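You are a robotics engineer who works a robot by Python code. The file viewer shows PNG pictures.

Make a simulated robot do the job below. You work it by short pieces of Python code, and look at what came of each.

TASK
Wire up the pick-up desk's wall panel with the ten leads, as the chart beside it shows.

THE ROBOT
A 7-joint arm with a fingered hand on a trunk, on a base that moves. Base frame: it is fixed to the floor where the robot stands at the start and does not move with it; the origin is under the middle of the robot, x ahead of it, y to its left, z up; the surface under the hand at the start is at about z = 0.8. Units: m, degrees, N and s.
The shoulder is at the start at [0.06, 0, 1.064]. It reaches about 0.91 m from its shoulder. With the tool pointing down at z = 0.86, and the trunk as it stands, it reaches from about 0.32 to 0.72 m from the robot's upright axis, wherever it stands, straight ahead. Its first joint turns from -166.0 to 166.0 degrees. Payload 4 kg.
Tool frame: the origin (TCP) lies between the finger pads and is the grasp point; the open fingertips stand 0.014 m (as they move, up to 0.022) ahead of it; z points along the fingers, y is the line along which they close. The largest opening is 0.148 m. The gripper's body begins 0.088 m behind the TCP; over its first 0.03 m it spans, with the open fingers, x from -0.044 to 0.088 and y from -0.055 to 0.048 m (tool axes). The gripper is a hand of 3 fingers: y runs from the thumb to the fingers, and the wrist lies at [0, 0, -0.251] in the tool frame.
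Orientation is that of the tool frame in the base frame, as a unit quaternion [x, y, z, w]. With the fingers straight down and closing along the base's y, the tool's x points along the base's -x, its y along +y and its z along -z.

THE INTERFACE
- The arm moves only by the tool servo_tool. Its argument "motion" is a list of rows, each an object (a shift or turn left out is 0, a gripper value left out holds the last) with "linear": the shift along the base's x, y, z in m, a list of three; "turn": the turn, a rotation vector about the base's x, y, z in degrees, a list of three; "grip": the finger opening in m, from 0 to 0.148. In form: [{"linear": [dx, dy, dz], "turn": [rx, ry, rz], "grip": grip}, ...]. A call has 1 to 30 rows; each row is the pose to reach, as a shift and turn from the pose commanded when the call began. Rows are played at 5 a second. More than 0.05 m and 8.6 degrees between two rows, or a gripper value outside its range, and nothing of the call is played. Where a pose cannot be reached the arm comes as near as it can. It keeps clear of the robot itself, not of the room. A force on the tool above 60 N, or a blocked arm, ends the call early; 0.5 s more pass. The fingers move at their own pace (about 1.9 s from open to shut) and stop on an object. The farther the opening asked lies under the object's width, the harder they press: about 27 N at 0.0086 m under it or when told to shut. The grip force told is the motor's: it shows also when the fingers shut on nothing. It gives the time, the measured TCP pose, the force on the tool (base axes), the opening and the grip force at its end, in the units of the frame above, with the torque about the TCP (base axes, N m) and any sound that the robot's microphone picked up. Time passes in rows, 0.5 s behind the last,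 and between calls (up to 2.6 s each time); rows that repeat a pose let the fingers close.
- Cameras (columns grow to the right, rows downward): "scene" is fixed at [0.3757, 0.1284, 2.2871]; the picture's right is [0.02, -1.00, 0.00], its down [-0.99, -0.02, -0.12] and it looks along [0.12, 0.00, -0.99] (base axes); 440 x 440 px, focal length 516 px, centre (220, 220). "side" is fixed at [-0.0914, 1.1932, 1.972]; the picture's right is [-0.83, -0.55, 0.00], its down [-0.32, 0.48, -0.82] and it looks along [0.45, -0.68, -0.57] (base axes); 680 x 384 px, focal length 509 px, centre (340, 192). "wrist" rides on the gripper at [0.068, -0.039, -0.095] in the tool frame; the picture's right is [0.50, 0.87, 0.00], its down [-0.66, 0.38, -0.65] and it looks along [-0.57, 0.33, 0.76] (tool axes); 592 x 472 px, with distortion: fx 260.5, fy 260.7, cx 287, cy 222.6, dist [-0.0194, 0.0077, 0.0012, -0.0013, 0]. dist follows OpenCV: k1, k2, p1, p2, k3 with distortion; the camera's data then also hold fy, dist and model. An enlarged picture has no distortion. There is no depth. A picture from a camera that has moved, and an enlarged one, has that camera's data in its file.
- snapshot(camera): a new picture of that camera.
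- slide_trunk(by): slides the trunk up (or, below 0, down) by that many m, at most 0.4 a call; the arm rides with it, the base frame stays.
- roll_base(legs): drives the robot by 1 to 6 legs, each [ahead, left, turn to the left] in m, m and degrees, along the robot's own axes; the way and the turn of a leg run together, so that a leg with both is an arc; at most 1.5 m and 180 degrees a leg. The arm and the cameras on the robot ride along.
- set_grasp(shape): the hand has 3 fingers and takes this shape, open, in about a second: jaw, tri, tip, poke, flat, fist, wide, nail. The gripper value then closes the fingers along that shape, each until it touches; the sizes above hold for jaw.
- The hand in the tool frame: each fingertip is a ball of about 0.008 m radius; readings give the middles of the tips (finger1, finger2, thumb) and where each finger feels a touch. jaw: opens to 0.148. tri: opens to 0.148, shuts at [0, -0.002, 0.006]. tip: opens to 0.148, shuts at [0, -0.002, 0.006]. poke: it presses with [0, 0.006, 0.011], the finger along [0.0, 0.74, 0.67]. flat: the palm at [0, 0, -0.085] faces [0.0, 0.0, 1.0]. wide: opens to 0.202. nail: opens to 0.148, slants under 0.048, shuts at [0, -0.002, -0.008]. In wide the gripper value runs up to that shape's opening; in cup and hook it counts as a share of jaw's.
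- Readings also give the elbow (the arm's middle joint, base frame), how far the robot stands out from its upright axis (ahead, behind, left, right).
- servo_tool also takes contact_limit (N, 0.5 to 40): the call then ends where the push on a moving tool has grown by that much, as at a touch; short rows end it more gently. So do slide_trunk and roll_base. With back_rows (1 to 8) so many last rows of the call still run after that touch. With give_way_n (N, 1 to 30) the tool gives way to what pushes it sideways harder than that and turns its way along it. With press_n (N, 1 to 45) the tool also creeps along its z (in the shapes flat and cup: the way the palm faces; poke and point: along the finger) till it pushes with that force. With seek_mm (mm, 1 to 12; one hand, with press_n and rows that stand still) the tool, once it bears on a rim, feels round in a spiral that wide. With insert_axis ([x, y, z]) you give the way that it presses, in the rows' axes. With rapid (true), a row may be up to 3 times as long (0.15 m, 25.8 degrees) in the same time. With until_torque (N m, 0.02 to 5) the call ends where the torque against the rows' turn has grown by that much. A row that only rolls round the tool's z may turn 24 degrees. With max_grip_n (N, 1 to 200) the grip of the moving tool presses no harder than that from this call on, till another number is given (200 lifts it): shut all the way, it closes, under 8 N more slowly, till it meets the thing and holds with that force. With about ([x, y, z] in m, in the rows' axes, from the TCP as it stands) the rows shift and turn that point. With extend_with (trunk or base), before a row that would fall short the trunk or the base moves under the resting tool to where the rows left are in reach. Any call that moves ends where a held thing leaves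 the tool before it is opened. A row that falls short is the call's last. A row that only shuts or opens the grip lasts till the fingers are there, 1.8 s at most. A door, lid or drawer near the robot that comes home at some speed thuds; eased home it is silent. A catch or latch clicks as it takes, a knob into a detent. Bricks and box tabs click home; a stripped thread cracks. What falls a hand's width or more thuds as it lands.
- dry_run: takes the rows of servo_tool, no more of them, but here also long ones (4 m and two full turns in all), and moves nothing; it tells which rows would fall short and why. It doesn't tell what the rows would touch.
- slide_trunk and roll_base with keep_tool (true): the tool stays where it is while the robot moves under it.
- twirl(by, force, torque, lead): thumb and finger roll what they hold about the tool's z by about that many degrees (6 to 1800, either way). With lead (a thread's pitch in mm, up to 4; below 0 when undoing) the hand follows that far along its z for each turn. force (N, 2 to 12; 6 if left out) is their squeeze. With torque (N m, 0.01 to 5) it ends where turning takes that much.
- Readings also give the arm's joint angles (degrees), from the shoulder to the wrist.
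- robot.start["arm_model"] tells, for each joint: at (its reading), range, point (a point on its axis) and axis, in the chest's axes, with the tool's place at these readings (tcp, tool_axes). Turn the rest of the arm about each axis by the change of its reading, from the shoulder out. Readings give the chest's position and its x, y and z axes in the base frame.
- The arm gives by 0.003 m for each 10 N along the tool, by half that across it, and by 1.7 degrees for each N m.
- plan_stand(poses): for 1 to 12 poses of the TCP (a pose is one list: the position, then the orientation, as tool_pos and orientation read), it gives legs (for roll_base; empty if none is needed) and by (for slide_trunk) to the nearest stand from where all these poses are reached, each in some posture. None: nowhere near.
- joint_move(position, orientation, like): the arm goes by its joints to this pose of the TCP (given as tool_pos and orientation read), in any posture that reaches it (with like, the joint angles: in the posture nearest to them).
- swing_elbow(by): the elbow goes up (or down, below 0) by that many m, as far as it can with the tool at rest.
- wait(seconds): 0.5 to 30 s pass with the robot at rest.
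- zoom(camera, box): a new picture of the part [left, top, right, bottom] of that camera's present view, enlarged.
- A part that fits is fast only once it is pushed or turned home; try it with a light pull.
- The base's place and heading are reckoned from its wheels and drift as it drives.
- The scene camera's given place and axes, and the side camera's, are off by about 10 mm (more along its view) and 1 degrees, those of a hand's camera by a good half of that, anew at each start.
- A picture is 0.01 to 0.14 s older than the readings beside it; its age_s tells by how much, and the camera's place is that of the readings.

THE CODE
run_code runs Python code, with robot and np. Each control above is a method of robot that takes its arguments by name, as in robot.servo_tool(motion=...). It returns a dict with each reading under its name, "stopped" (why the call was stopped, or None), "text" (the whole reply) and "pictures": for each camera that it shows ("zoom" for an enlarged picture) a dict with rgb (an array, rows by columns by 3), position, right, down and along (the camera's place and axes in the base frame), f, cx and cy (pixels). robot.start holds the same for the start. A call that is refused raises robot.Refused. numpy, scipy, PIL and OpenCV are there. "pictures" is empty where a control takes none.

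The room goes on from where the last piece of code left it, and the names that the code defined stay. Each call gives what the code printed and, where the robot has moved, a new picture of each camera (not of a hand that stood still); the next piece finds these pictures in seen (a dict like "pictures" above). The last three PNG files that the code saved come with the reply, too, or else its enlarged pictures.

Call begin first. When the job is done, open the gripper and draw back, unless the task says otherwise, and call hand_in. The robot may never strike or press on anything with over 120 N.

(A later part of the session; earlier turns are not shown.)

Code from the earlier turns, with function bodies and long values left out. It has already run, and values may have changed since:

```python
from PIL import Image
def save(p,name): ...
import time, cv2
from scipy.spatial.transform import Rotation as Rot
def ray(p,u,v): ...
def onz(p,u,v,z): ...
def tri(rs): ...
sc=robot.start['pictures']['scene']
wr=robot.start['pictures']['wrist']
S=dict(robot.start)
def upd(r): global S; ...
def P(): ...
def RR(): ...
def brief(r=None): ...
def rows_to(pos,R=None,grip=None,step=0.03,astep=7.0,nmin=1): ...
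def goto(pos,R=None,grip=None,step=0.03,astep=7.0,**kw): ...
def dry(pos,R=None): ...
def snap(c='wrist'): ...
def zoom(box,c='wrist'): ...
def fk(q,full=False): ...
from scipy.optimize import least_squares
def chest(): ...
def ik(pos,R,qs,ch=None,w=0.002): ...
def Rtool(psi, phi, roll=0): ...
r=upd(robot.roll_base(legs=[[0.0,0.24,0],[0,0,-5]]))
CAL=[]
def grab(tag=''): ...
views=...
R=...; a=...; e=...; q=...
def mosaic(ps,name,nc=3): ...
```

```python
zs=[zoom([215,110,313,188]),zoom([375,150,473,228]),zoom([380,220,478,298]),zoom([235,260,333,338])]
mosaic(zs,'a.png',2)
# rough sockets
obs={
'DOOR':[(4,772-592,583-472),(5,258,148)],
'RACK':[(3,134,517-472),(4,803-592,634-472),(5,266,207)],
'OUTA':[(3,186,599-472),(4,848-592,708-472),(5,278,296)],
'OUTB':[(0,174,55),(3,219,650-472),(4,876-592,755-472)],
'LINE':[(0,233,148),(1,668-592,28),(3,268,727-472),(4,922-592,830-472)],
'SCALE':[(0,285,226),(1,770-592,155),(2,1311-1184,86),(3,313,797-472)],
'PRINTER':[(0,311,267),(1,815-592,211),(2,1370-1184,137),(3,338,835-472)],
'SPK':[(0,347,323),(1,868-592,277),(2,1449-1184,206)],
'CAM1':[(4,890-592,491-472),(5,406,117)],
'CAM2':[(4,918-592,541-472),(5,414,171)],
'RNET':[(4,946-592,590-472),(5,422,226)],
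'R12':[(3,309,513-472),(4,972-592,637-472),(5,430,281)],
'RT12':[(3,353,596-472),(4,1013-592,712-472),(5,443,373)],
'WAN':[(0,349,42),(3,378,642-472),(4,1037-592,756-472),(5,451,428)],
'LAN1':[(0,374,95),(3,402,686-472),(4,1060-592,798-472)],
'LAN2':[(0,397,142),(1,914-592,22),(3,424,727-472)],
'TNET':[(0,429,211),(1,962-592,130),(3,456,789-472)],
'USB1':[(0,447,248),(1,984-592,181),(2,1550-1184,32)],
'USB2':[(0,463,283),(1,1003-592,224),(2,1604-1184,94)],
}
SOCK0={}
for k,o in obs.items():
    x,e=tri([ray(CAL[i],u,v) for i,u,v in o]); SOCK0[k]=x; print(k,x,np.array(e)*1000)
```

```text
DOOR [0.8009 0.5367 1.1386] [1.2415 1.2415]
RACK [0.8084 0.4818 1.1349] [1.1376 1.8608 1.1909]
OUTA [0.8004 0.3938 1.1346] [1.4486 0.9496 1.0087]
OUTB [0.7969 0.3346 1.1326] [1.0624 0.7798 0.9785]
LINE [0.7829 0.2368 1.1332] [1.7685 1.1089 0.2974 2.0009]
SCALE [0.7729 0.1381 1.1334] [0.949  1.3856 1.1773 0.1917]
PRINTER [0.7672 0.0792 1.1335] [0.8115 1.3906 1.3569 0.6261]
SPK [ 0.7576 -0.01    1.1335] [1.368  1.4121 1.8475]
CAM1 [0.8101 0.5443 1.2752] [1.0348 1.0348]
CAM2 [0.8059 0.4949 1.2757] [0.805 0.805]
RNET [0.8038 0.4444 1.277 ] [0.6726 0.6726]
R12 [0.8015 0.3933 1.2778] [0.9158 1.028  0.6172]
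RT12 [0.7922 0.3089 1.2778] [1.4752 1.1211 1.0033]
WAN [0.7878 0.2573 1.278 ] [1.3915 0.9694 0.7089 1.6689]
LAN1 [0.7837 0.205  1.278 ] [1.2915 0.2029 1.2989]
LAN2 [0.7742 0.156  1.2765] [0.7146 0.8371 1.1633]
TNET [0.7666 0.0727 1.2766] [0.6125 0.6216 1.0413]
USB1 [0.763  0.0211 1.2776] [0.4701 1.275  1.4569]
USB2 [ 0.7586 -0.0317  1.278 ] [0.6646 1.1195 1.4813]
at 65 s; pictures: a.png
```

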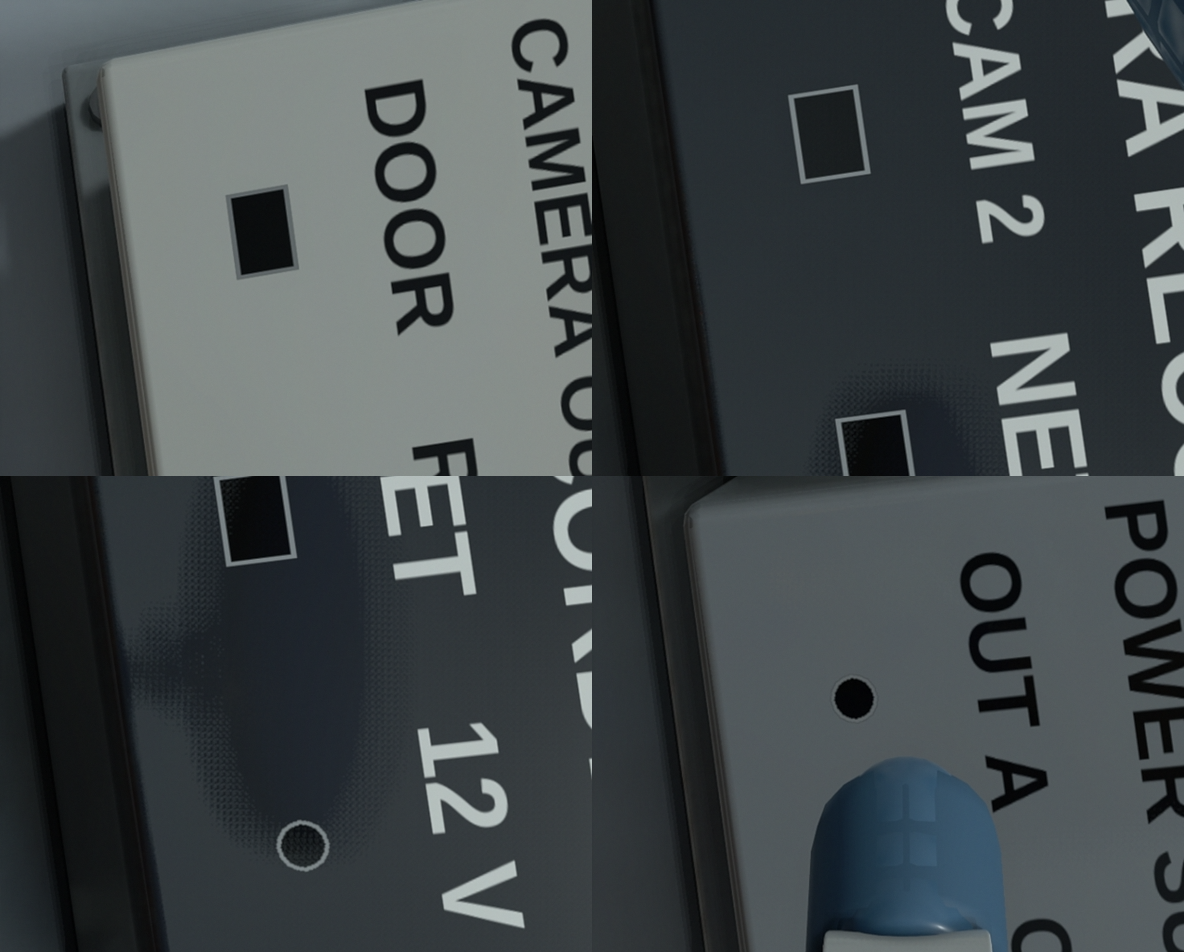

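```python
SOCK0['AUD']=np.array([0.754,-0.083,1.278])
A=np.array(list(SOCK0.values())); c=np.polyfit(A[:,1],A[:,0],1); print(c,np.degrees(np.arctan(c[0])))
PSI=-np.degrees(np.arctan(c[0]))
def hdir(psi): return np.array([np.cos(np.radians(psi)),np.sin(np.radians(psi)),0])
UP=np.array([0,0,1.])
for k in SOCK0: SOCK0[k][0]=np.polyval(c,SOCK0[k][1]); SOCK0[k][2]=1.1335 if SOCK0[k][2]<1.2 else 1.2775
def camR(p):
    M=np.c_[p['right'],p['down'],p['along']]; U,_,V=np.linalg.svd(M); return U@V
def proj(p,X):
    X=np.atleast_2d(X); Y=(X-np.array(p['position']))@camR(p)
    x=Y[:,0]/Y[:,2]; y=Y[:,1]/Y[:,2]
    if p.get('dist') is not None:
        k1,k2,p1,p2,k3=p['dist']; r2=x*x+y*y; f=1+k1*r2+k2*r2*r2
        x,y=x*f+2*p1*x*y+p2*(r2+2*x*x), y*f+p1*(r2+2*y*y)+2*p2*x*y
    return np.c_[p['f']*x+p['cx'],p.get('fy',p['f'])*y+p['cy'],Y[:,2]]
def rectify(p,C,ex,ey,w,h,res):
    nx,ny=int(round(w/res))|1,int(round(h/res))|1
    gx,gy=np.meshgrid((np.arange(nx)-nx//2)*res,(np.arange(ny)-ny//2)*res)
    X=np.array(C)+gx.reshape(-1,1)*ex+gy.reshape(-1,1)*ey
    uv=proj(p,X)
    return cv2.remap(np.asarray(p['rgb']).astype(np.uint8),uv[:,0].reshape(ny,nx).astype(np.float32),uv[:,1].reshape(ny,nx).astype(np.float32),cv2.INTER_LINEAR)
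def zoom_at(p,X,half=49,c='wrist'):
    u,v,d=proj(p,X)[0]; H,W=p['rgb'].shape[:2]; hh=half*H/W
    u=np.clip(u,half,W-half); v=np.clip(v,hh,H-hh)
    return zoom([u-half,v-hh,u+half,v+hh],c)
t=time.time(); p=snap(); out=[]
N=hdir(PSI); EX=np.cross(N,UP); EY=-UP
for k in ['DOOR','RACK','OUTA','CAM1','CAM2','RNET','R12','RT12','WAN']:
    z=zoom_at(p,SOCK0[k]); out.append(rectify(z,SOCK0[k],EX,EY,0.04,0.03,0.0001))
print(time.time()-t); mosaic(out,'a.png',3)
```

```text
[0.0924 0.7614] 5.281300672508275
6.870079278945923
at 65 s; pictures: a.png
```

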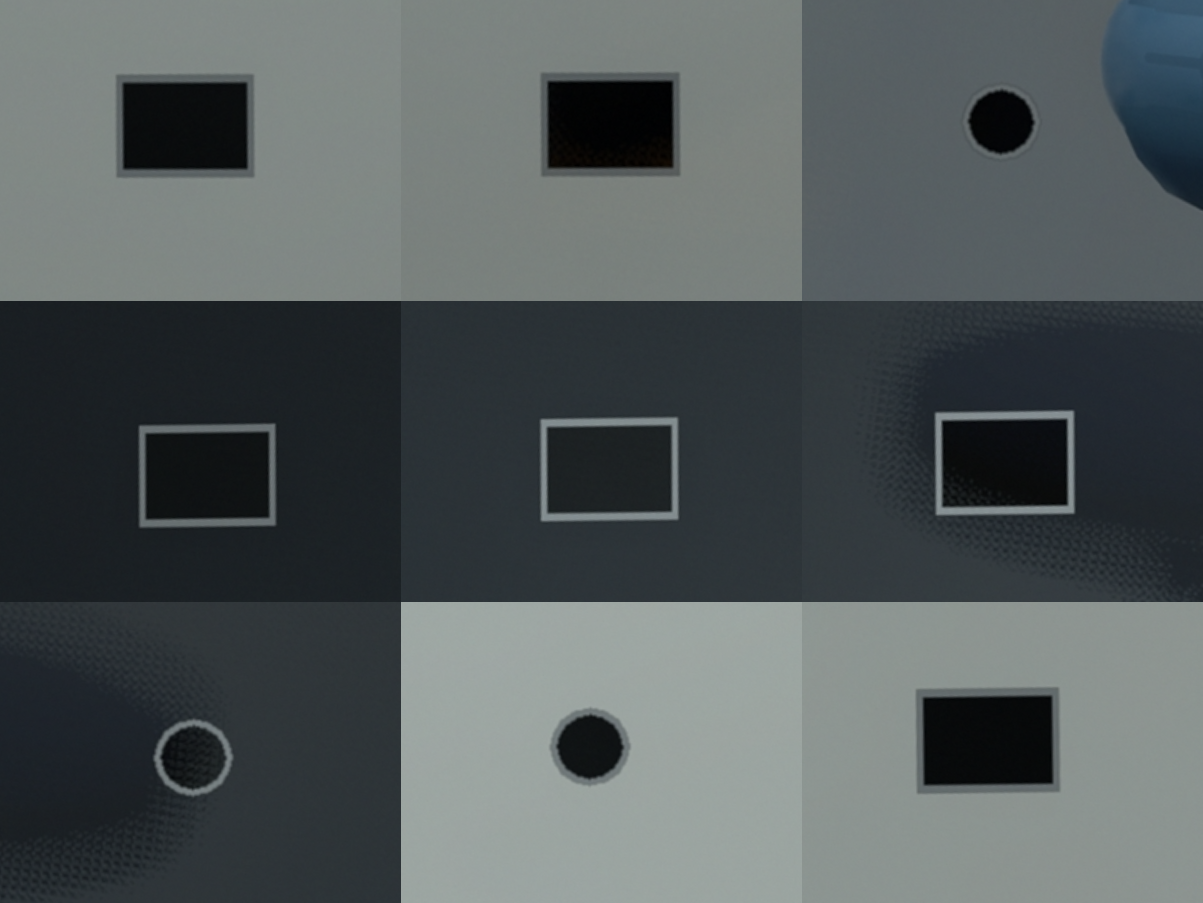

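```python
STYPE={k:'rj' for k in SOCK0}
for k in ['OUTA','OUTB','R12','RT12']: STYPE[k]='dc'
for k in ['SCALE','PRINTER','USB1','USB2']: STYPE[k]='usb'
for k in ['SPK','AUD']: STYPE[k]='aud'
SSZ={'rj':(12.4,8.6),'usb':(12.7,5.2),'dc':(6.3,),'aud':(4.2,)}
def sock_kernel(t):
    s=SSZ[t]; n=161; yy,xx=(np.mgrid[:n,:n]-n//2)*0.1
    d=np.hypot(xx,yy)-s[0]/2 if len(s)==1 else np.maximum(abs(xx)-s[0]/2,abs(yy)-s[1]/2)
    a=((d>0.05)&(d<0.55)).astype(np.float32); b=((d<-0.05)&(d>-0.55)).astype(np.float32)
    return a/a.sum()-b/b.sum()
SK={t:sock_kernel(t) for t in SSZ}
def find_sock(z,C,t,N,rng=0.007):
    ex=np.cross(N,UP); ey=-UP
    im=rectify(z,C,ex,ey,0.016+2*rng,0.016+2*rng,0.0001)
    g=np.log(im.astype(np.float32).mean(2)+15)
    sc_=cv2.matchTemplate(g,SK[t],cv2.TM_CCORR)
    j,i=np.unravel_index(np.argmax(sc_),sc_.shape); best=sc_[j,i]
    m=np.clip(sc_[max(0,j-6):j+7,max(0,i-6):i+7]-0.8*best,0,None)
    jj,ii=np.mgrid[max(0,j-6):max(0,j-6)+m.shape[0],max(0,i-6):max(0,i-6)+m.shape[1]]
    if m.sum()>0: j,i=(m*jj).sum()/m.sum(),(m*ii).sum()/m.sum()
    n=sc_.shape[0]//2
    X=C+(i-n)*0.0001*ex+(j-n)*0.0001*ey
    im=im.copy(); cv2.drawMarker(im,(int(round(i+80)),int(round(j+80))),(255,0,0),cv2.MARKER_CROSS,20,1)
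    return X,best,im
# finger mask at full opening
FM=np.zeros((472,592),np.uint8)
cv2.fillPoly(FM,[np.array([(0,95),(100,95),(120,150),(85,260),(125,472),(0,472)]),np.array([(455,95),(592,95),(592,472),(460,472),(490,260)]),np.array([(262,298),(312,298),(322,472),(255,472)])],1)
FM=cv2.dilate(FM,np.ones((21,21),np.uint8))
OBS=[];VIEWS=[];THUMBS=[]
def collect():
    p=grab(); VIEWS.append(p); vi=len(VIEWS)-1; n=0
    for k,C in SOCK0.items():
        u,v,d=proj(p,C)[0]
        if not(25<u<567 and 25<v<447) or d<0.05 or FM[int(v),int(u)]: continue
        o=C-p['position']
        if o@N/np.linalg.norm(o)<0.5: continue
        z=zoom_at(p,C); X,b,im=find_sock(z,C,STYPE[k],N)
        Y=(X-z['position'])@camR(z)
        OBS.append((vi,k,Y[0]/Y[2],Y[1]/Y[2],b)); THUMBS.append(cv2.resize(im,(120,120),interpolation=cv2.INTER_AREA)); n+=1
    return n
views=[([0.68,0.48,1.17],(35,0,-140)),([0.72,0.44,1.2],(30,0,-90)),([0.70,0.36,1.25],(10,15,-150)),([0.69,0.28,1.15],(30,-15,-60)),([0.60,0.2,1.2],(20,-5,-120)),([0.68,0.16,1.2],(0,0,-180))]
for pos,o in views:
    R=Rtool(*o); q,e,a=ik(pos,R,S['joint angles'])
    if e>0.002: print('skip',q,e); continue
    goto(pos,R); brief(); print(collect())
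mosaic(THUMBS,'a.png',12); print([round(float(o[4]),2) for o in OBS])
```

```text
t 65.4 pos [0.6803, 0.4814, 1.1723] F [0.2, 0.7, 0.4] T [0.0, 0.0, 0.03] gap 0.1469 gf 0.0 stop None J [-17.7, 22.4, 1.6, 109.5, -30.2, -45.7, 61.7]
8
t 67.9 pos [0.7191, 0.4414, 1.2009] F [-0.5, -0.2, 0.5] T [0.02, 0.0, -0.01] gap 0.1469 gf 0.1 stop None J [-5.9, 23.6, 12.3, 102.4, -29.7, -37.9, 108.8]
5
t 70.7 pos [0.6991, 0.3597, 1.2506] F [-0.1, -0.7, -0.6] T [0.02, -0.02, 0.07] gap 0.1469 gf 0.2 stop None J [-35.2, 10.2, -21.0, 99.8, -20.1, -4.5, 53.2]
10
t 74.4 pos [0.689, 0.2799, 1.1493] F [0.3, 0.3, 0.5] T [0.03, -0.04, -0.01] gap 0.1469 gf 0.0 stop None J [16.1, 33.1, 13.6, 112.7, -42.4, -73.8, 137.7]
4
t 77.3 pos [0.5997, 0.1997, 1.201] F [0.5, 0.4, 0.9] T [0.0, -0.01, 0.0] gap 0.1469 gf 0.0 stop None J [17.1, 8.1, 0.9, 129.3, -47.4, -63.8, 89.7]
12
t 80.2 pos [0.6796, 0.1605, 1.2] F [-0.6, 0.4, -0.4] T [0.01, 0.01, -0.01] gap 0.1469 gf 0.0 stop None J [3.7, 12.9, -2.8, 118.2, -17.4, -42.7, 13.5]
9
[1.32, 1.5, 1.21, 1.07, 1.51, 0.95, 1.22, 1.34, 0.64, 1.11, 1.41, 1.45, 1.1, 1.63, 1.61, 1.42, 1.07, 1.2, 1.12, 1.18, 1.1, 1.17, 1.31, 0.51, 0.17, 1.31, 1.62, 1.49, 1.3, 1.49, 1.44, 1.18, 1.33, 1.0, 0.91, 1.05, 1.02, 1.11, 1.21, 0.96, 1.01, 1.49, 1.26, 1.0, 0.6, 1.2, 1.29, 1.25]
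at 81 s; pictures: scene, wrist, side, a.png
```

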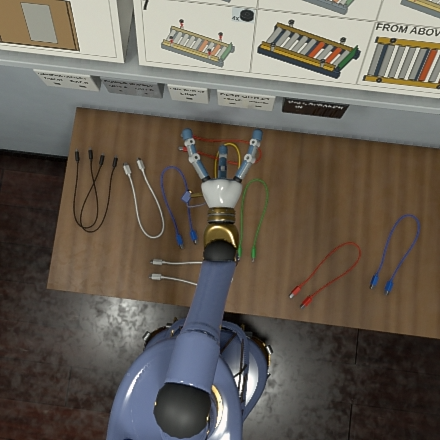

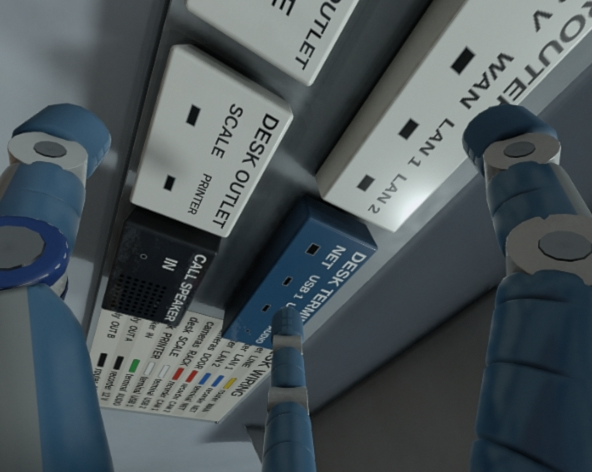

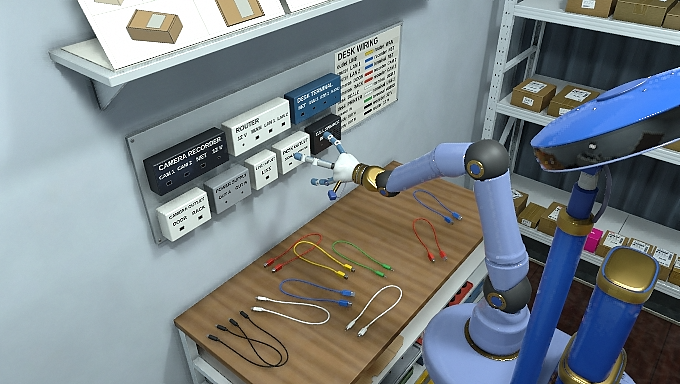

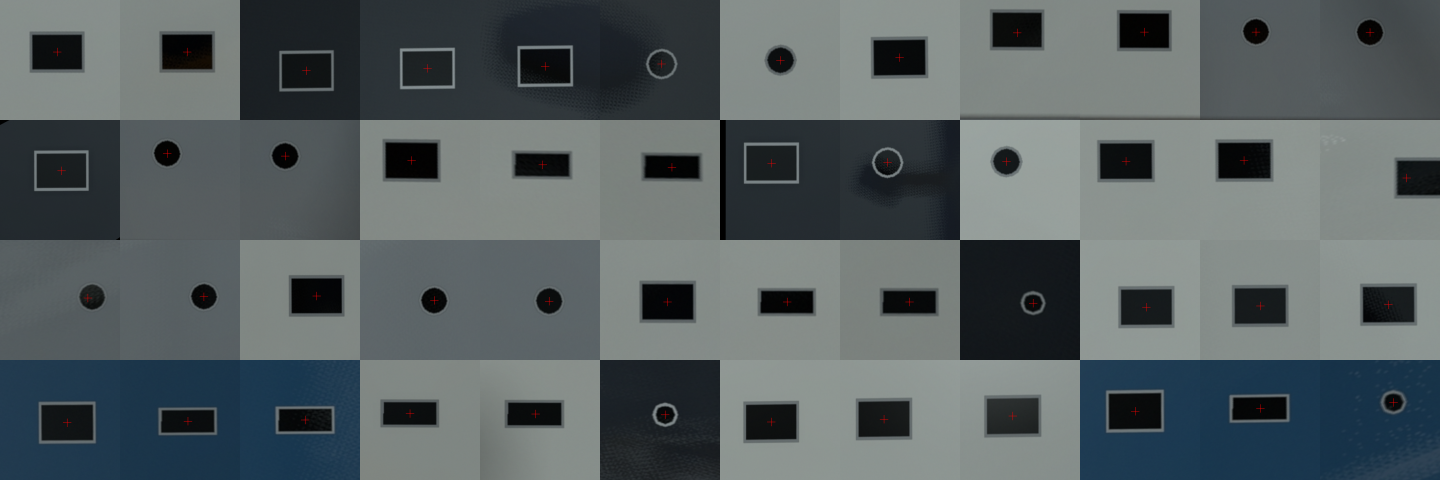

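```python
OBS=[o for i,o in enumerate(OBS) if i not in (8,23,24)]
find_sock.__defaults__=(0.012,)
THUMBS=[]
views=[([0.66,0.04,1.25],(0,5,-140)),([0.64,-0.05,1.2],(10,-10,-110)),([0.66,0.02,1.22],(-15,20,-200)),([0.62,0.2,1.22],(-20,20,-240)),([0.62,0.3,1.22],(-20,10,-270)),([0.60,0.38,1.2],(20,10,-170)),([0.66,0.45,1.2],(35,10,-120)),([0.62,0.33,1.2],(20,-20,-45))]
for pos,o in views:
    R=Rtool(*o); q,e,a=ik(pos,R,S['joint angles'])
    if e>0.002: print('skip',q,e); continue
    goto(pos,R); brief(); print(collect())
mosaic(THUMBS,'a.png',12); print([round(float(o[4]),2) for o in OBS[45:]])
keys=list(SOCK0)
def ba(OBS,pv=True,sp=0.0004,sr=0.001):
    nv=len(VIEWS); X0=np.array([SOCK0[k] for k in keys])
    Rs=[camR(p) for p in VIEWS]; Ps=[np.array(p['position']) for p in VIEWS]
    def f(x):
        dt,dr=x[:3],x[3:6]; X=X0+x[6:66].reshape(20,3); V=x[66:].reshape(nv,6)
        dR=Rot.from_rotvec(dr).as_matrix(); res=[]
        Rv=[Rot.from_rotvec(V[i,3:]).as_matrix()@Rs[i]@dR for i in range(nv)]
        for vi,k,a,b,s in OBS:
            Y=(X[keys.index(k)]-(Ps[vi]+Rs[vi]@dt+V[vi,:3]))@Rv[vi]
            res+=[(Y[0]/Y[2]-a)/0.0005,(Y[1]/Y[2]-b)/0.0005]
        return np.r_[res,V[:,:3].ravel()/sp,V[:,3:].ravel()/sr,x[6:66]/0.05]
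    s=least_squares(f,np.zeros(66+6*nv),loss='soft_l1',f_scale=2,x_scale=1e-3)
    cov=np.linalg.inv(s.jac.T@s.jac)
    return s,X0+s.x[6:66].reshape(20,3),np.sqrt(np.diag(cov))
s,X,sg=ba([o for o in OBS if o[4]>0.55])
print('dt mm',s.x[:3]*1000,sg[:3]*1000,'dr deg',np.degrees(s.x[3:6]),np.degrees(sg[3:6]))
n=len([o for o in OBS if o[4]>0.55]); print('rms',np.sqrt(np.mean(s.fun[:2*n]**2)),np.abs(s.fun[:2*n]).max())
V=s.x[66:].reshape(-1,6); print(np.c_[V[:,:3]*1000,np.degrees(V[:,3:])].round(2))
for k,x in zip(keys,X): print(k,x)
```

```text
t 82.3 pos [0.6602, 0.0374, 1.2511] F [0.0, -0.2, -1.6] T [-0.01, 0.02, 0.03] gap 0.1469 gf 0.0 stop None J [23.4, 10.7, -0.5, 106.8, -56.0, -35.6, 87.4]
6
t 84.4 pos [0.6412, -0.0472, 1.1968] F [-0.3, -0.9, 0.2] T [-0.01, 0.03, 0.02] gap 0.1469 gf 0.1 stop None J [38.5, 30.3, -0.4, 100.2, -57.6, -71.2, 111.0]
4
t 88.1 pos [0.6597, 0.0196, 1.2206] F [0.1, 0.8, -0.2] T [0.0, 0.0, -0.02] gap 0.1469 gf 0.0 stop None J [13.7, 9.1, -4.4, 102.5, -79.8, -8.6, 57.6]
5
t 90.7 pos [0.6197, 0.1994, 1.2208] F [0.0, 0.5, -0.3] T [-0.01, -0.01, 0.05] gap 0.1469 gf 0.0 stop None J [-97.0, 23.3, -100.5, 114.4, -28.4, 2.8, -6.8]
13
t 92.6 pos [0.6191, 0.299, 1.2187] F [0.1, -0.9, 0.2] T [-0.01, -0.04, 0.02] gap 0.1469 gf 0.1 stop None J [-99.0, 48.0, -100.3, 116.2, -31.7, -2.3, -10.7]
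11
t 96.5 pos [0.6004, 0.3804, 1.2039] F [-0.3, 0.1, 0.7] T [-0.03, 0.0, 0.03] gap 0.1469 gf 0.1 stop None J [-137.6, 2.7, -122.6, 126.3, -23.9, -26.9, 32.2]
14
t 99.1 pos [0.6598, 0.4509, 1.1988] F [-0.1, -0.3, -0.1] T [-0.03, -0.02, 0.01] gap 0.1469 gf 0.1 stop None J [-139.7, -28.6, -108.5, 109.2, -19.3, -15.7, 49.9]
8
t 102.5 pos [0.6206, 0.3275, 1.1995] F [0.4, 1.0, -0.8] T [-0.02, -0.01, 0.01] gap 0.1469 gf 0.0 stop None J [-123.0, -68.0, -91.4, 130.5, -20.1, -57.2, 79.5]
10
[1.14, 1.75, 1.31, 0.84, 1.0, 1.47, 1.13, 1.63, 0.66, 0.93, 1.22, 0.85, 0.78, 1.01, 1.35, 1.26, 1.17, 1.21, 1.0, 1.51, 1.15, 1.27, 1.39, 0.72, 0.9, 1.09, 1.09, 1.07, 1.17, 1.58, 0.9, 1.51, 1.22, 1.11, 1.11, 1.38, 0.74, 0.84, 0.86, 1.27, 1.16, 1.52, 1.11, 1.12, 1.15, 1.42, 1.29, 1.13, 1.02, 0.93, 0.88, 0.87, 1.25, 1.46, 1.47, 1.45, 1.47, 1.23, 1.11, 1.03, 1.21, 1.19, 1.16, 1.27, 1.3, 0.95, 1.16, 1.69, 1.11, 1.06, 1.41]
dt mm [-0.5733 -7.4601 10.4653] [0.3169 0.4182 0.6812] dr deg [0.2955 0.2978 0.3332] [0.0362 0.039  0.0432]
rms 0.2299902119123084 0.6557665248561051
[[ 0.41  0.64  0.21 -0.02 -0.01  0.05]
 [ 0.09 -0.72 -0.35 -0.01  0.02 -0.05]
 [ 0.6  -0.04  0.27 -0.07 -0.02 -0.  ]
 [-0.29  0.42 -0.39  0.01  0.03  0.03]
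 [-1.12 -0.03  0.29  0.01 -0.02  0.01]
 [-0.35 -0.39 -1.09  0.06  0.03 -0.02]
 [-0.04  0.27 -0.43 -0.02  0.05  0.02]
 [ 0.14 -0.47  0.54  0.   -0.05 -0.03]
 [-0.75  0.44  0.29 -0.   -0.03  0.01]
 [ 0.94  0.66 -0.17 -0.02  0.01  0.05]
 [-0.02 -0.61  0.11  0.06 -0.02  0.01]
 [ 0.96 -1.07  0.02 -0.02  0.01 -0.06]
 [-0.76  0.68  0.15 -0.   -0.01  0.05]
 [ 0.1  -0.04  0.13  0.02 -0.02  0.01]]
DOOR [0.8331 0.5481 1.1349]
RACK [0.8264 0.4883 1.1348]
OUTA [0.8171 0.3987 1.1347]
OUTB [0.8107 0.3389 1.1346]
LINE [0.8001 0.2393 1.1345]
SCALE [0.7892 0.1398 1.1344]
PRINTER [0.7831 0.0798 1.1343]
SPK [ 0.7735 -0.0097  1.1342]
CAM1 [0.8334 0.5529 1.2801]
CAM2 [0.8278 0.5011 1.2801]
RNET [0.8223 0.4493 1.28  ]
R12 [0.8168 0.3975 1.28  ]
RT12 [0.8078 0.3118 1.2798]
WAN [0.8022 0.26   1.2798]
LAN1 [0.7967 0.2082 1.2797]
LAN2 [0.7912 0.1564 1.2797]
TNET [0.7824 0.0726 1.2796]
USB1 [0.7767 0.0208 1.2794]
USB2 [ 0.771  -0.0309  1.2793]
AUD [ 0.7657 -0.0826  1.2793]
at 103 s; pictures: scene, wrist, side, a.png
```

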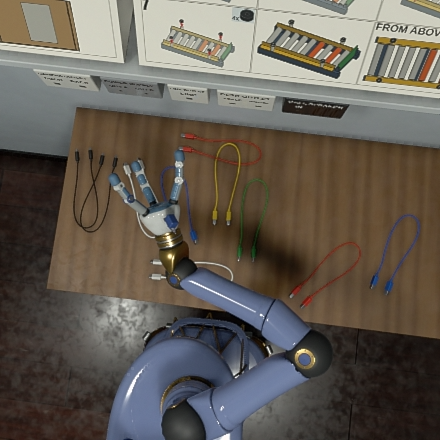

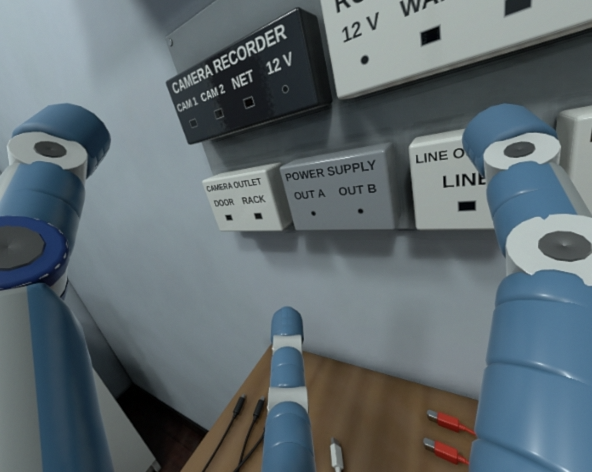

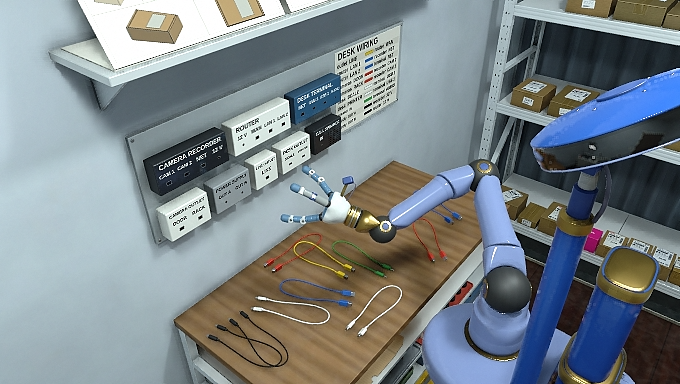

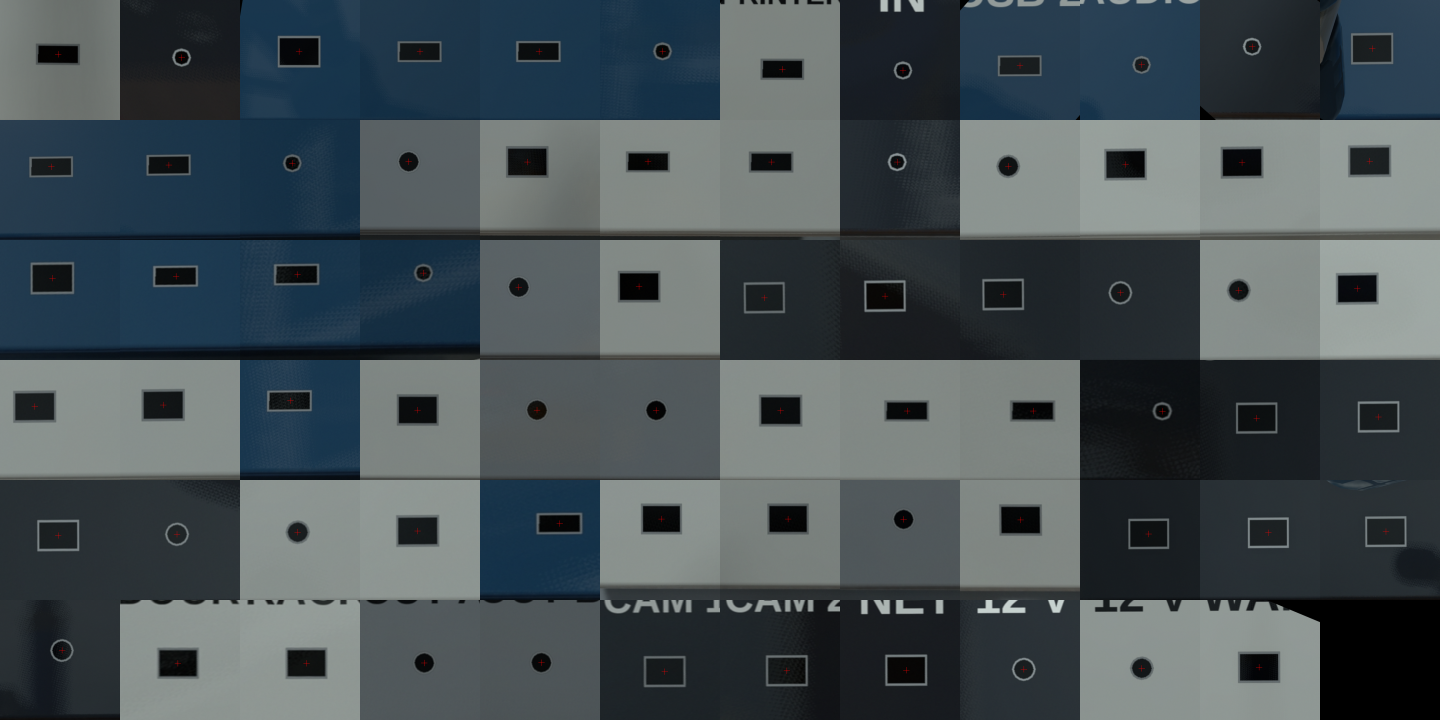

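```python
CDT=s.x[:3].copy(); CDR=Rot.from_rotvec(s.x[3:6]).as_matrix()
SOCK={k:x.copy() for k,x in zip(keys,X)}
A=np.array(list(SOCK.values())); c=np.polyfit(A[:,1],A[:,0],1); PSI=-np.degrees(np.arctan(c[0])); N=hdir(PSI); print(PSI,(A[:,0]-np.polyval(c,A[:,1]))*1000)
def fix(p):
    p=dict(p)
    if p.get('fixed'): return p
    R=camR(p); p['position']=np.array(p['position'])+R@CDT; R=R@CDR
    p['right'],p['down'],p['along']=R[:,0],R[:,1],R[:,2]; p['fixed']=True
    return p
def snap(c='wrist'):
    p=robot.snapshot(camera=c)['pictures'][c]
    return fix(p) if c=='wrist' else p
def zoom(box,c='wrist'):
    p=robot.zoom(camera=c,box=[int(round(b)) for b in box])['pictures']['zoom']
    return fix(p) if c=='wrist' else p
# camera in tool frame
Ts=[];Rs_=[]
for p in VIEWS:
    Rt=Rot.from_quat(p['tq']).as_matrix(); f=fix(p)
    Ts.append(Rt.T@(f['position']-p['tp'])); Rs_.append(Rot.from_matrix(Rt.T@camR(f)))
TC=np.mean(Ts,0); RC=Rot.concatenate(Rs_).mean().as_matrix(); print(TC,np.std(Ts,0),RC)
def toolpose(p):
    R=camR(p)@RC.T; return np.array(p['position'])-R@TC,R
def jmove(pos,R,like):
    q,e,a=ik(pos,R,like)
    r=upd(robot.joint_move(position=[float(x) for x in pos],orientation=[float(x) for x in R.as_quat()],like=[float(x) for x in q]))
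    if r['stopped']: print('STOPPED',r['stopped'])
    return r
jmove([0.55,0.25,1.15],Rtool(0,30,-120),[0,0,0,110,0,0,60]); brief()
jmove([0.50,0.22,0.93],Rtool(0,80,-120),[0,10,0,110,0,50,60]); brief(); print(S['elbow'])
```

```text
-6.085564785827257 [ 0.137  -0.1024  0.1469  0.1022  0.0509 -0.2324  0.0894  0.0249 -0.0655 -0.0988 -0.0765 -0.0424  0.0317  0.019  -0.0215  0.0314  0.1742 -0.0119
 -0.1632  0.0072]
[ 0.0654 -0.0391 -0.0818] [0.001  0.001  0.0011] [[ 0.4987 -0.6613 -0.5604]
 [ 0.8668  0.3748  0.3291]
 [-0.0076 -0.6498  0.7601]]
t 106.8 pos [0.5519, 0.25, 1.1498] F [-0.4, -0.5, -0.2] T [0.0, -0.04, 0.02] gap 0.1469 gf 0.0 stop None J [5.7, -10.8, 12.5, 129.9, 2.0, 0.7, 60.6]
t 108.3 pos [0.4994, 0.2194, 0.9302] F [0.0, 0.2, 0.2] T [-0.03, 0.02, 0.0] gap 0.1469 gf 0.1 stop None J [-1.7, 18.0, 1.5, 115.7, 0.0, 36.4, 57.9]
[0.1977, 0.2261, 1.3743]
at 108 s; pictures: scene, wrist, side
```

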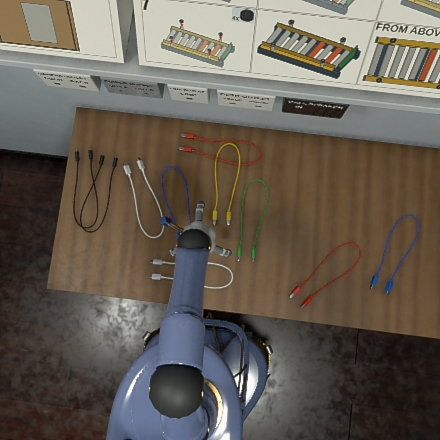

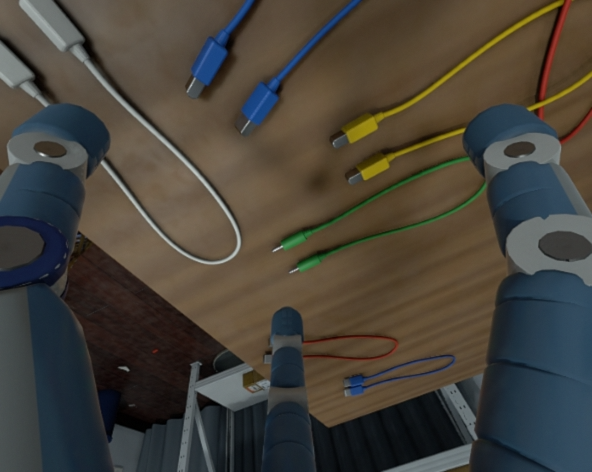

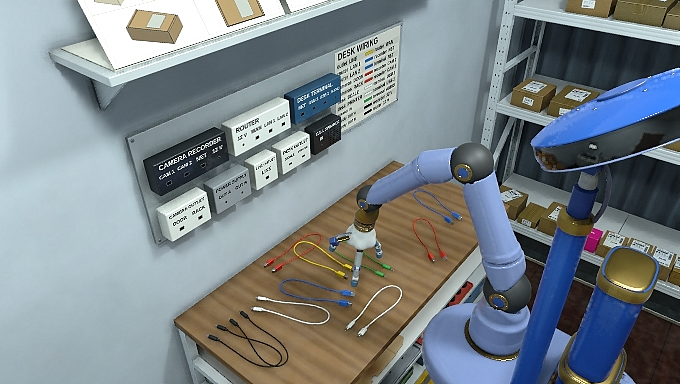

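```python
p1=grab()
za=[zoom([200,60,320,155]),zoom([310,100,430,195]),zoom([250,210,350,290]),zoom([0,0,120,96])]
goto([0.53,-0.04,0.90],Rtool(0,90,-120),grip=0.0)
goto([0.53,-0.04,0.84],Rtool(0,90,-120),grip=0.012)
r=goto([0.53,-0.04,0.76],step=0.004,contact_limit=2); print(r['text'])
r=upd(robot.wait(seconds=1)); print(r['text'])
goto(P()+[0,0,0.08])
mosaic(za,'a.png',2)
```

```text
STOPPED stopped in row 8: the force on the tool changed by as much as was asked; the commanded pose now lies on the row's line, as far along as the tool got
time: 114.2
tool_pos: [0.5313, -0.0413, 0.8151]
orientation: [0.966, 0.257, -0.002, 0.002]
contact_force: [-0.1, -0.3, 1.7]
torque: [-0.01, -0.04, 0.0]
finger_gap: 0.0122
gripper_force: 0.0
shape: jaw
fingertips: [[0.0123, 0.0072, 0.0058], [-0.0119, 0.0068, 0.0062], [-0.0002, -0.014, 0.0061]]
touch: [[0.011, 0.0039, 0.0154], -, -]
joint angles: [22.8, 49.7, -3.2, 82.1, 2.9, 48.3, 28.2]
elbow: [0.3063, 0.1025, 1.2527]
joints allow a turn about the tool's z of: [180.0, -240.0]
trunk travel left (down, up): [-0.499, 0.091]
robot x, y, heading: [0.0049, 0.238, -5.2]
stands out: [0.612, 0.295, 0.325, 0.306]
chest position: [-0.0005, 0.2394, 1.0643]
chest axes: [[0.9959, -0.0904, -0.0001], [0.0904, 0.9959, 0.0], [0.0001, 0.0, 1.0]]
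stopped in row 8: the force on the tool changed by as much as was asked; the commanded pose now lies on the row's line, as far along as the tool got
time: 115.2
tool_pos: [0.5297, -0.04, 0.8142]
orientation: [0.966, 0.257, -0.002, 0.002]
contact_force: [0.0, -0.6, 0.7]
mean force: [0.21, -0.05, 0.78]
torque: [0.03, 0.01, 0.01]
finger_gap: 0.0127
gripper_force: 0.0
shape: jaw
fingertips: [[0.0123, 0.0072, 0.0058], [-0.0119, 0.0068, 0.0062], [-0.0002, -0.014, 0.0061]]
touch: [[0.0116, 0.0048, 0.0148], -, -]
joint angles: [22.8, 49.6, -3.3, 82.3, 2.9, 48.2, 28.2]
elbow: [0.3082, 0.1018, 1.257]
trunk travel left (down, up): [-0.499, 0.091]
robot x, y, heading: [0.0049, 0.238, -5.2]
stands out: [0.612, 0.295, 0.325, 0.306]
chest position: [-0.0006, 0.2394, 1.0644]
chest axes: [[0.9959, -0.0904, -0.0001], [0.0904, 0.9959, 0.0], [0.0001, 0.0, 1.0]]
at 116 s; pictures: scene, wrist, side, a.png
```

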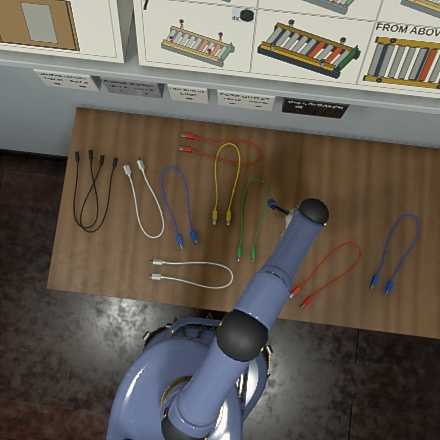

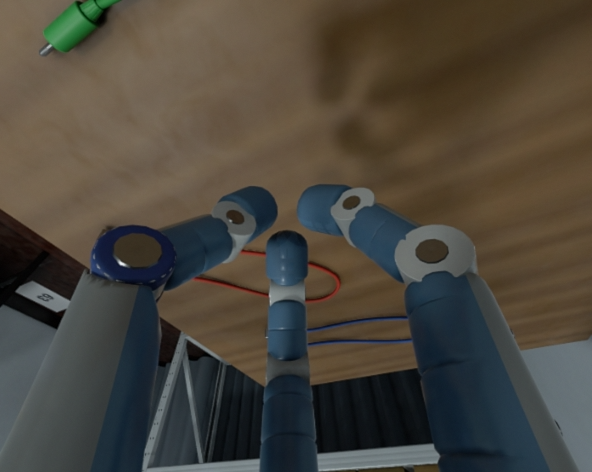

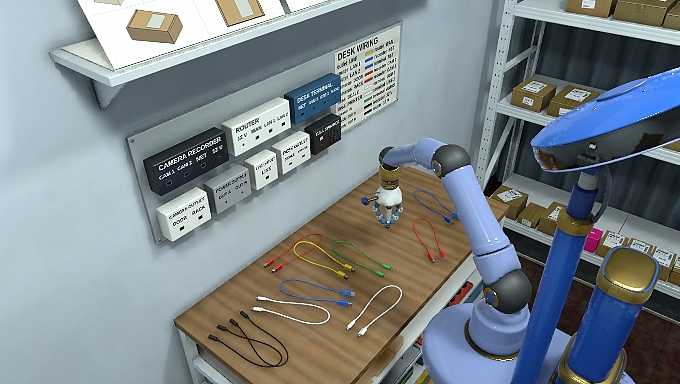

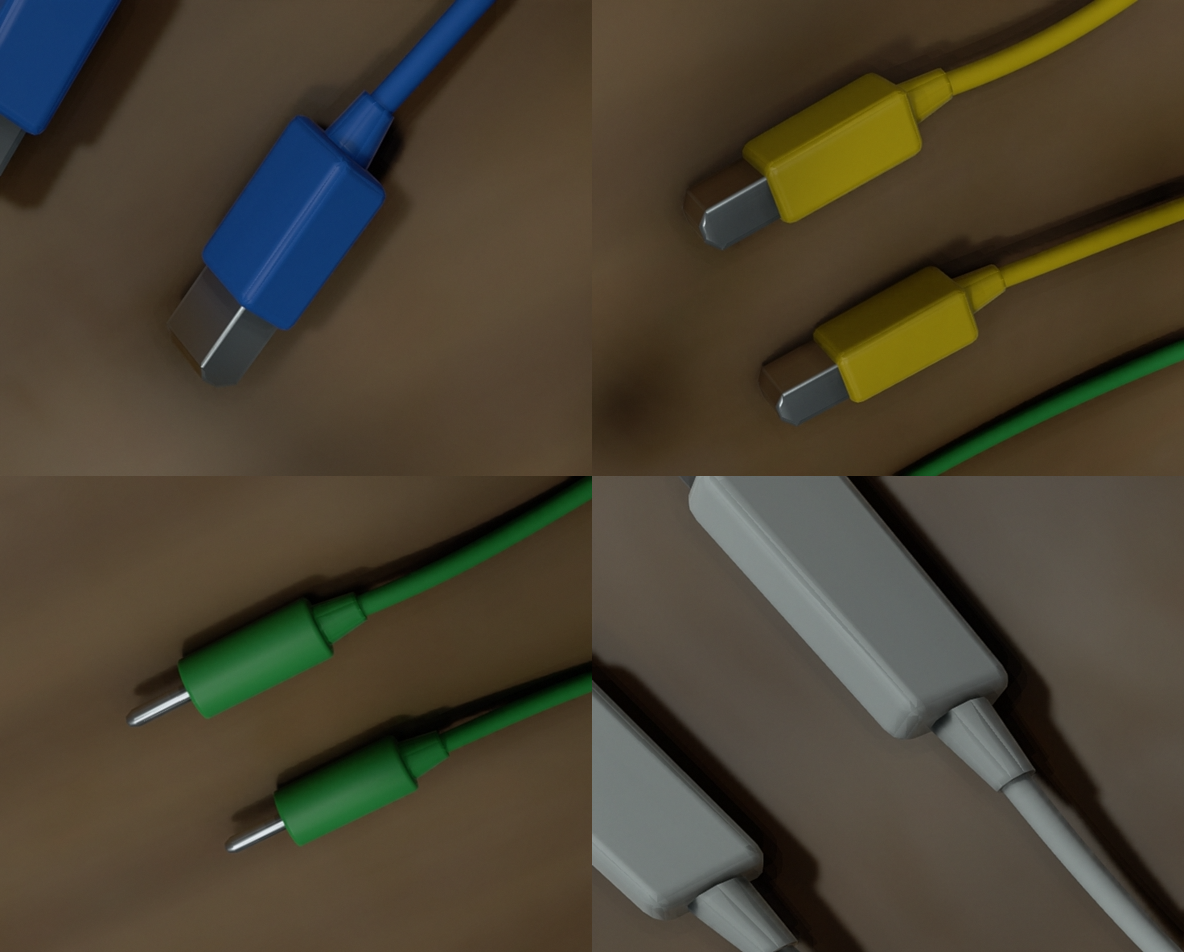

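```python
ZD=0.800
def lookpose(T,dist,psi=0,phi=50,roll=-60,uv=(287,200)):
    R=Rtool(psi,phi,roll); Rm=R.as_matrix()
    d=np.array([(uv[0]-287)/260.5,(uv[1]-222.6)/260.5,1]); d/=np.linalg.norm(d)
    return np.array(T)-Rm@(RC@d)*dist-Rm@TC,R
def topview(p,C,z,w=0.08,h=0.08,res=0.00015):
    return rectify(p,[C[0],C[1],z],np.array([0,-1.,0]),np.array([-1.,0,0]),w,h,res)
goto(P()+[0,0,0.04],grip=0.1)
TV={}
for name,uv in [('green',(246,254)),('yellow',(222,218)),('white',(135,169)),('black',(97,160))]:
    T=onz(sc,*uv,0.806)
    pos,R=lookpose(T,0.21,psi=0 if T[1]<0.3 else 15,uv=(287,222))
    jmove(pos,R,[0,20,0,100,0,10,120]); brief()
    p=grab(); TV[name]=(T,p,zoom_at(p,T,half=80))
mosaic([v[2] for v in TV.values()],'a.png',2)
```

```text
t 119.5 pos [0.4567, 0.0557, 0.9059] F [-0.6, -0.1, 0.6] T [-0.01, -0.02, 0.02] gap 0.099 gf 0.0 stop None J [5.2, 18.6, -29.2, 139.6, 109.3, 33.0, -18.0]
t 122.8 pos [0.5582, 0.1271, 0.9051] F [-0.5, -1.1, 0.6] T [-0.02, -0.05, -0.03] gap 0.099 gf 0.0 stop None J [34.8, 24.8, 25.5, 128.0, -14.9, -9.1, 115.3]
t 125.4 pos [0.6961, 0.3834, 0.9032] F [0.8, 0.5, 0.2] T [0.02, 0.01, 0.03] gap 0.099 gf 0.1 stop None J [-16.4, 39.3, 2.1, 96.2, 2.2, 4.7, 115.4]
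t 127.0 pos [0.721, 0.4957, 0.9056] F [0.1, 0.3, -0.1] T [-0.01, -0.01, -0.01] gap 0.099 gf 0.0 stop None J [-33.9, 47.9, -8.1, 79.8, -3.4, 13.4, 133.5]
at 128 s; pictures: scene, wrist, side, a.png
```

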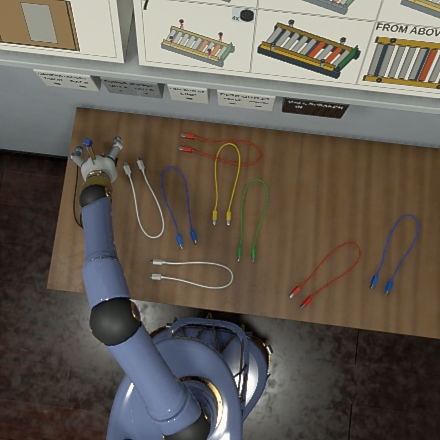

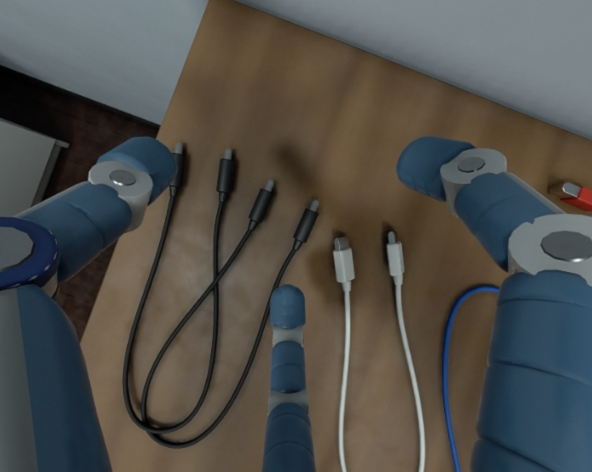

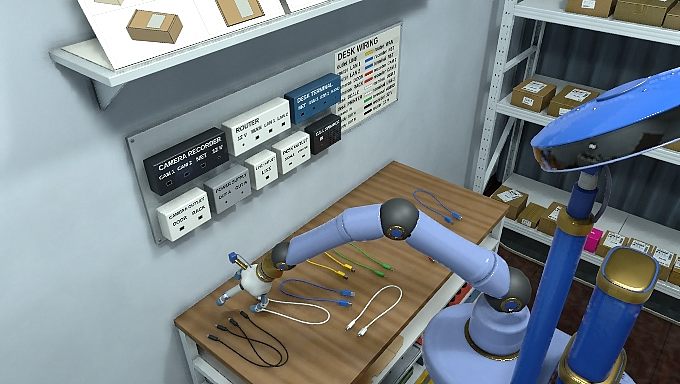

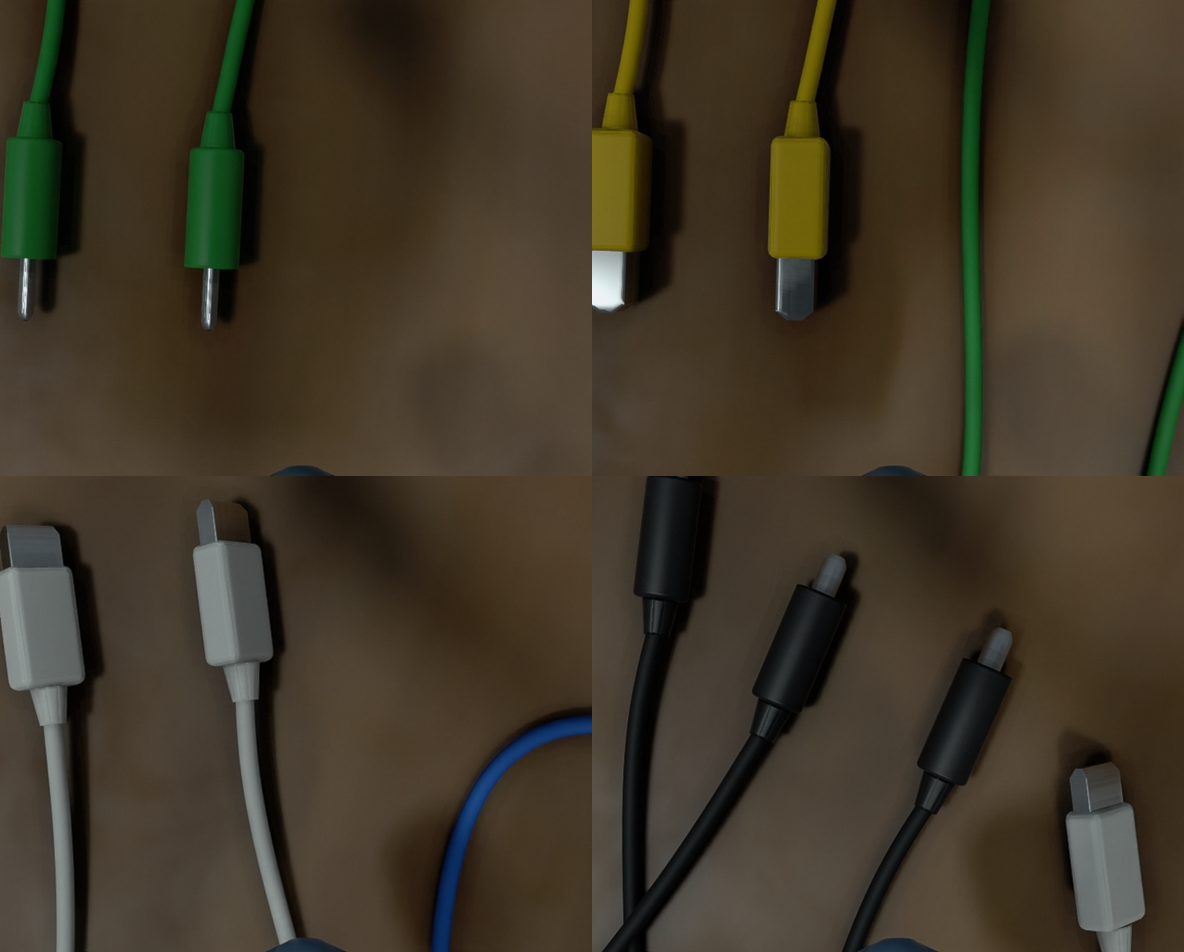

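```python
def rayT(u,v):
    K=np.array([[260.5,0,287],[0,260.7,222.6],[0,0,1]]); x,y=cv2.undistortPoints(np.array([[[u,v]]],float),K,np.array(wr['dist']))[0,0]
    d=RC@np.array([x,y,1]); return TC,d/np.linalg.norm(d)
def fingerpt(u,v,az,off):
    e=hdir(az); n=np.cross(UP,e); n*=np.sign(n@TC); o,d=rayT(u,v); X=o+d*(off-o@n)/(d@n); return X@e,X[2]
for nm,uv,off in [('tip',(320,207),0),('DIP',(352,203),0.009),('PIP',(432,251),0.010),('PIPout',(476,251),0.010),('prox',(490,471),0.0),('proxout',(565,471),0.006)]:
    print(nm,np.round(fingerpt(*uv,30,off),4))
for nm,uv,off in [('DIPopen',(518,149),0.009),('PIPopen',(564,245),0.010)]:
    print(nm,np.round(fingerpt(*uv,30,off),4))
# cord length, green, from the scene picture
z=zoom([140,120,300,300],'scene')
for pts in ([(268,305),(272,250),(277,190),(290,155),(310,146),(330,156),(336,185),(322,240),(304,308)],[(84,348),(150,349),(210,352),(240,363),(251,385),(240,404),(215,411),(150,400),(81,385)]):
    Q=np.array([onz(z,u,v,0.803) for u,v in pts]); print(np.linalg.norm(np.diff(Q,axis=0),axis=1).sum())
z=zoom([60,120,140,200],'scene'); save(zoom([215,290,295,335],'side'),'a.png')
```

```text
tip [0.0159 0.0083]
DIP [ 0.0304 -0.0093]
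PIP [ 0.0446 -0.0396]
PIPout [ 0.0524 -0.0433]
prox [ 0.0368 -0.0764]
proxout [ 0.0456 -0.0772]
DIPopen [ 0.0767 -0.0165]
PIPopen [ 0.0654 -0.0479]
0.42342992753728675
0.4291156724553394
at 128 s; pictures: a.png
```

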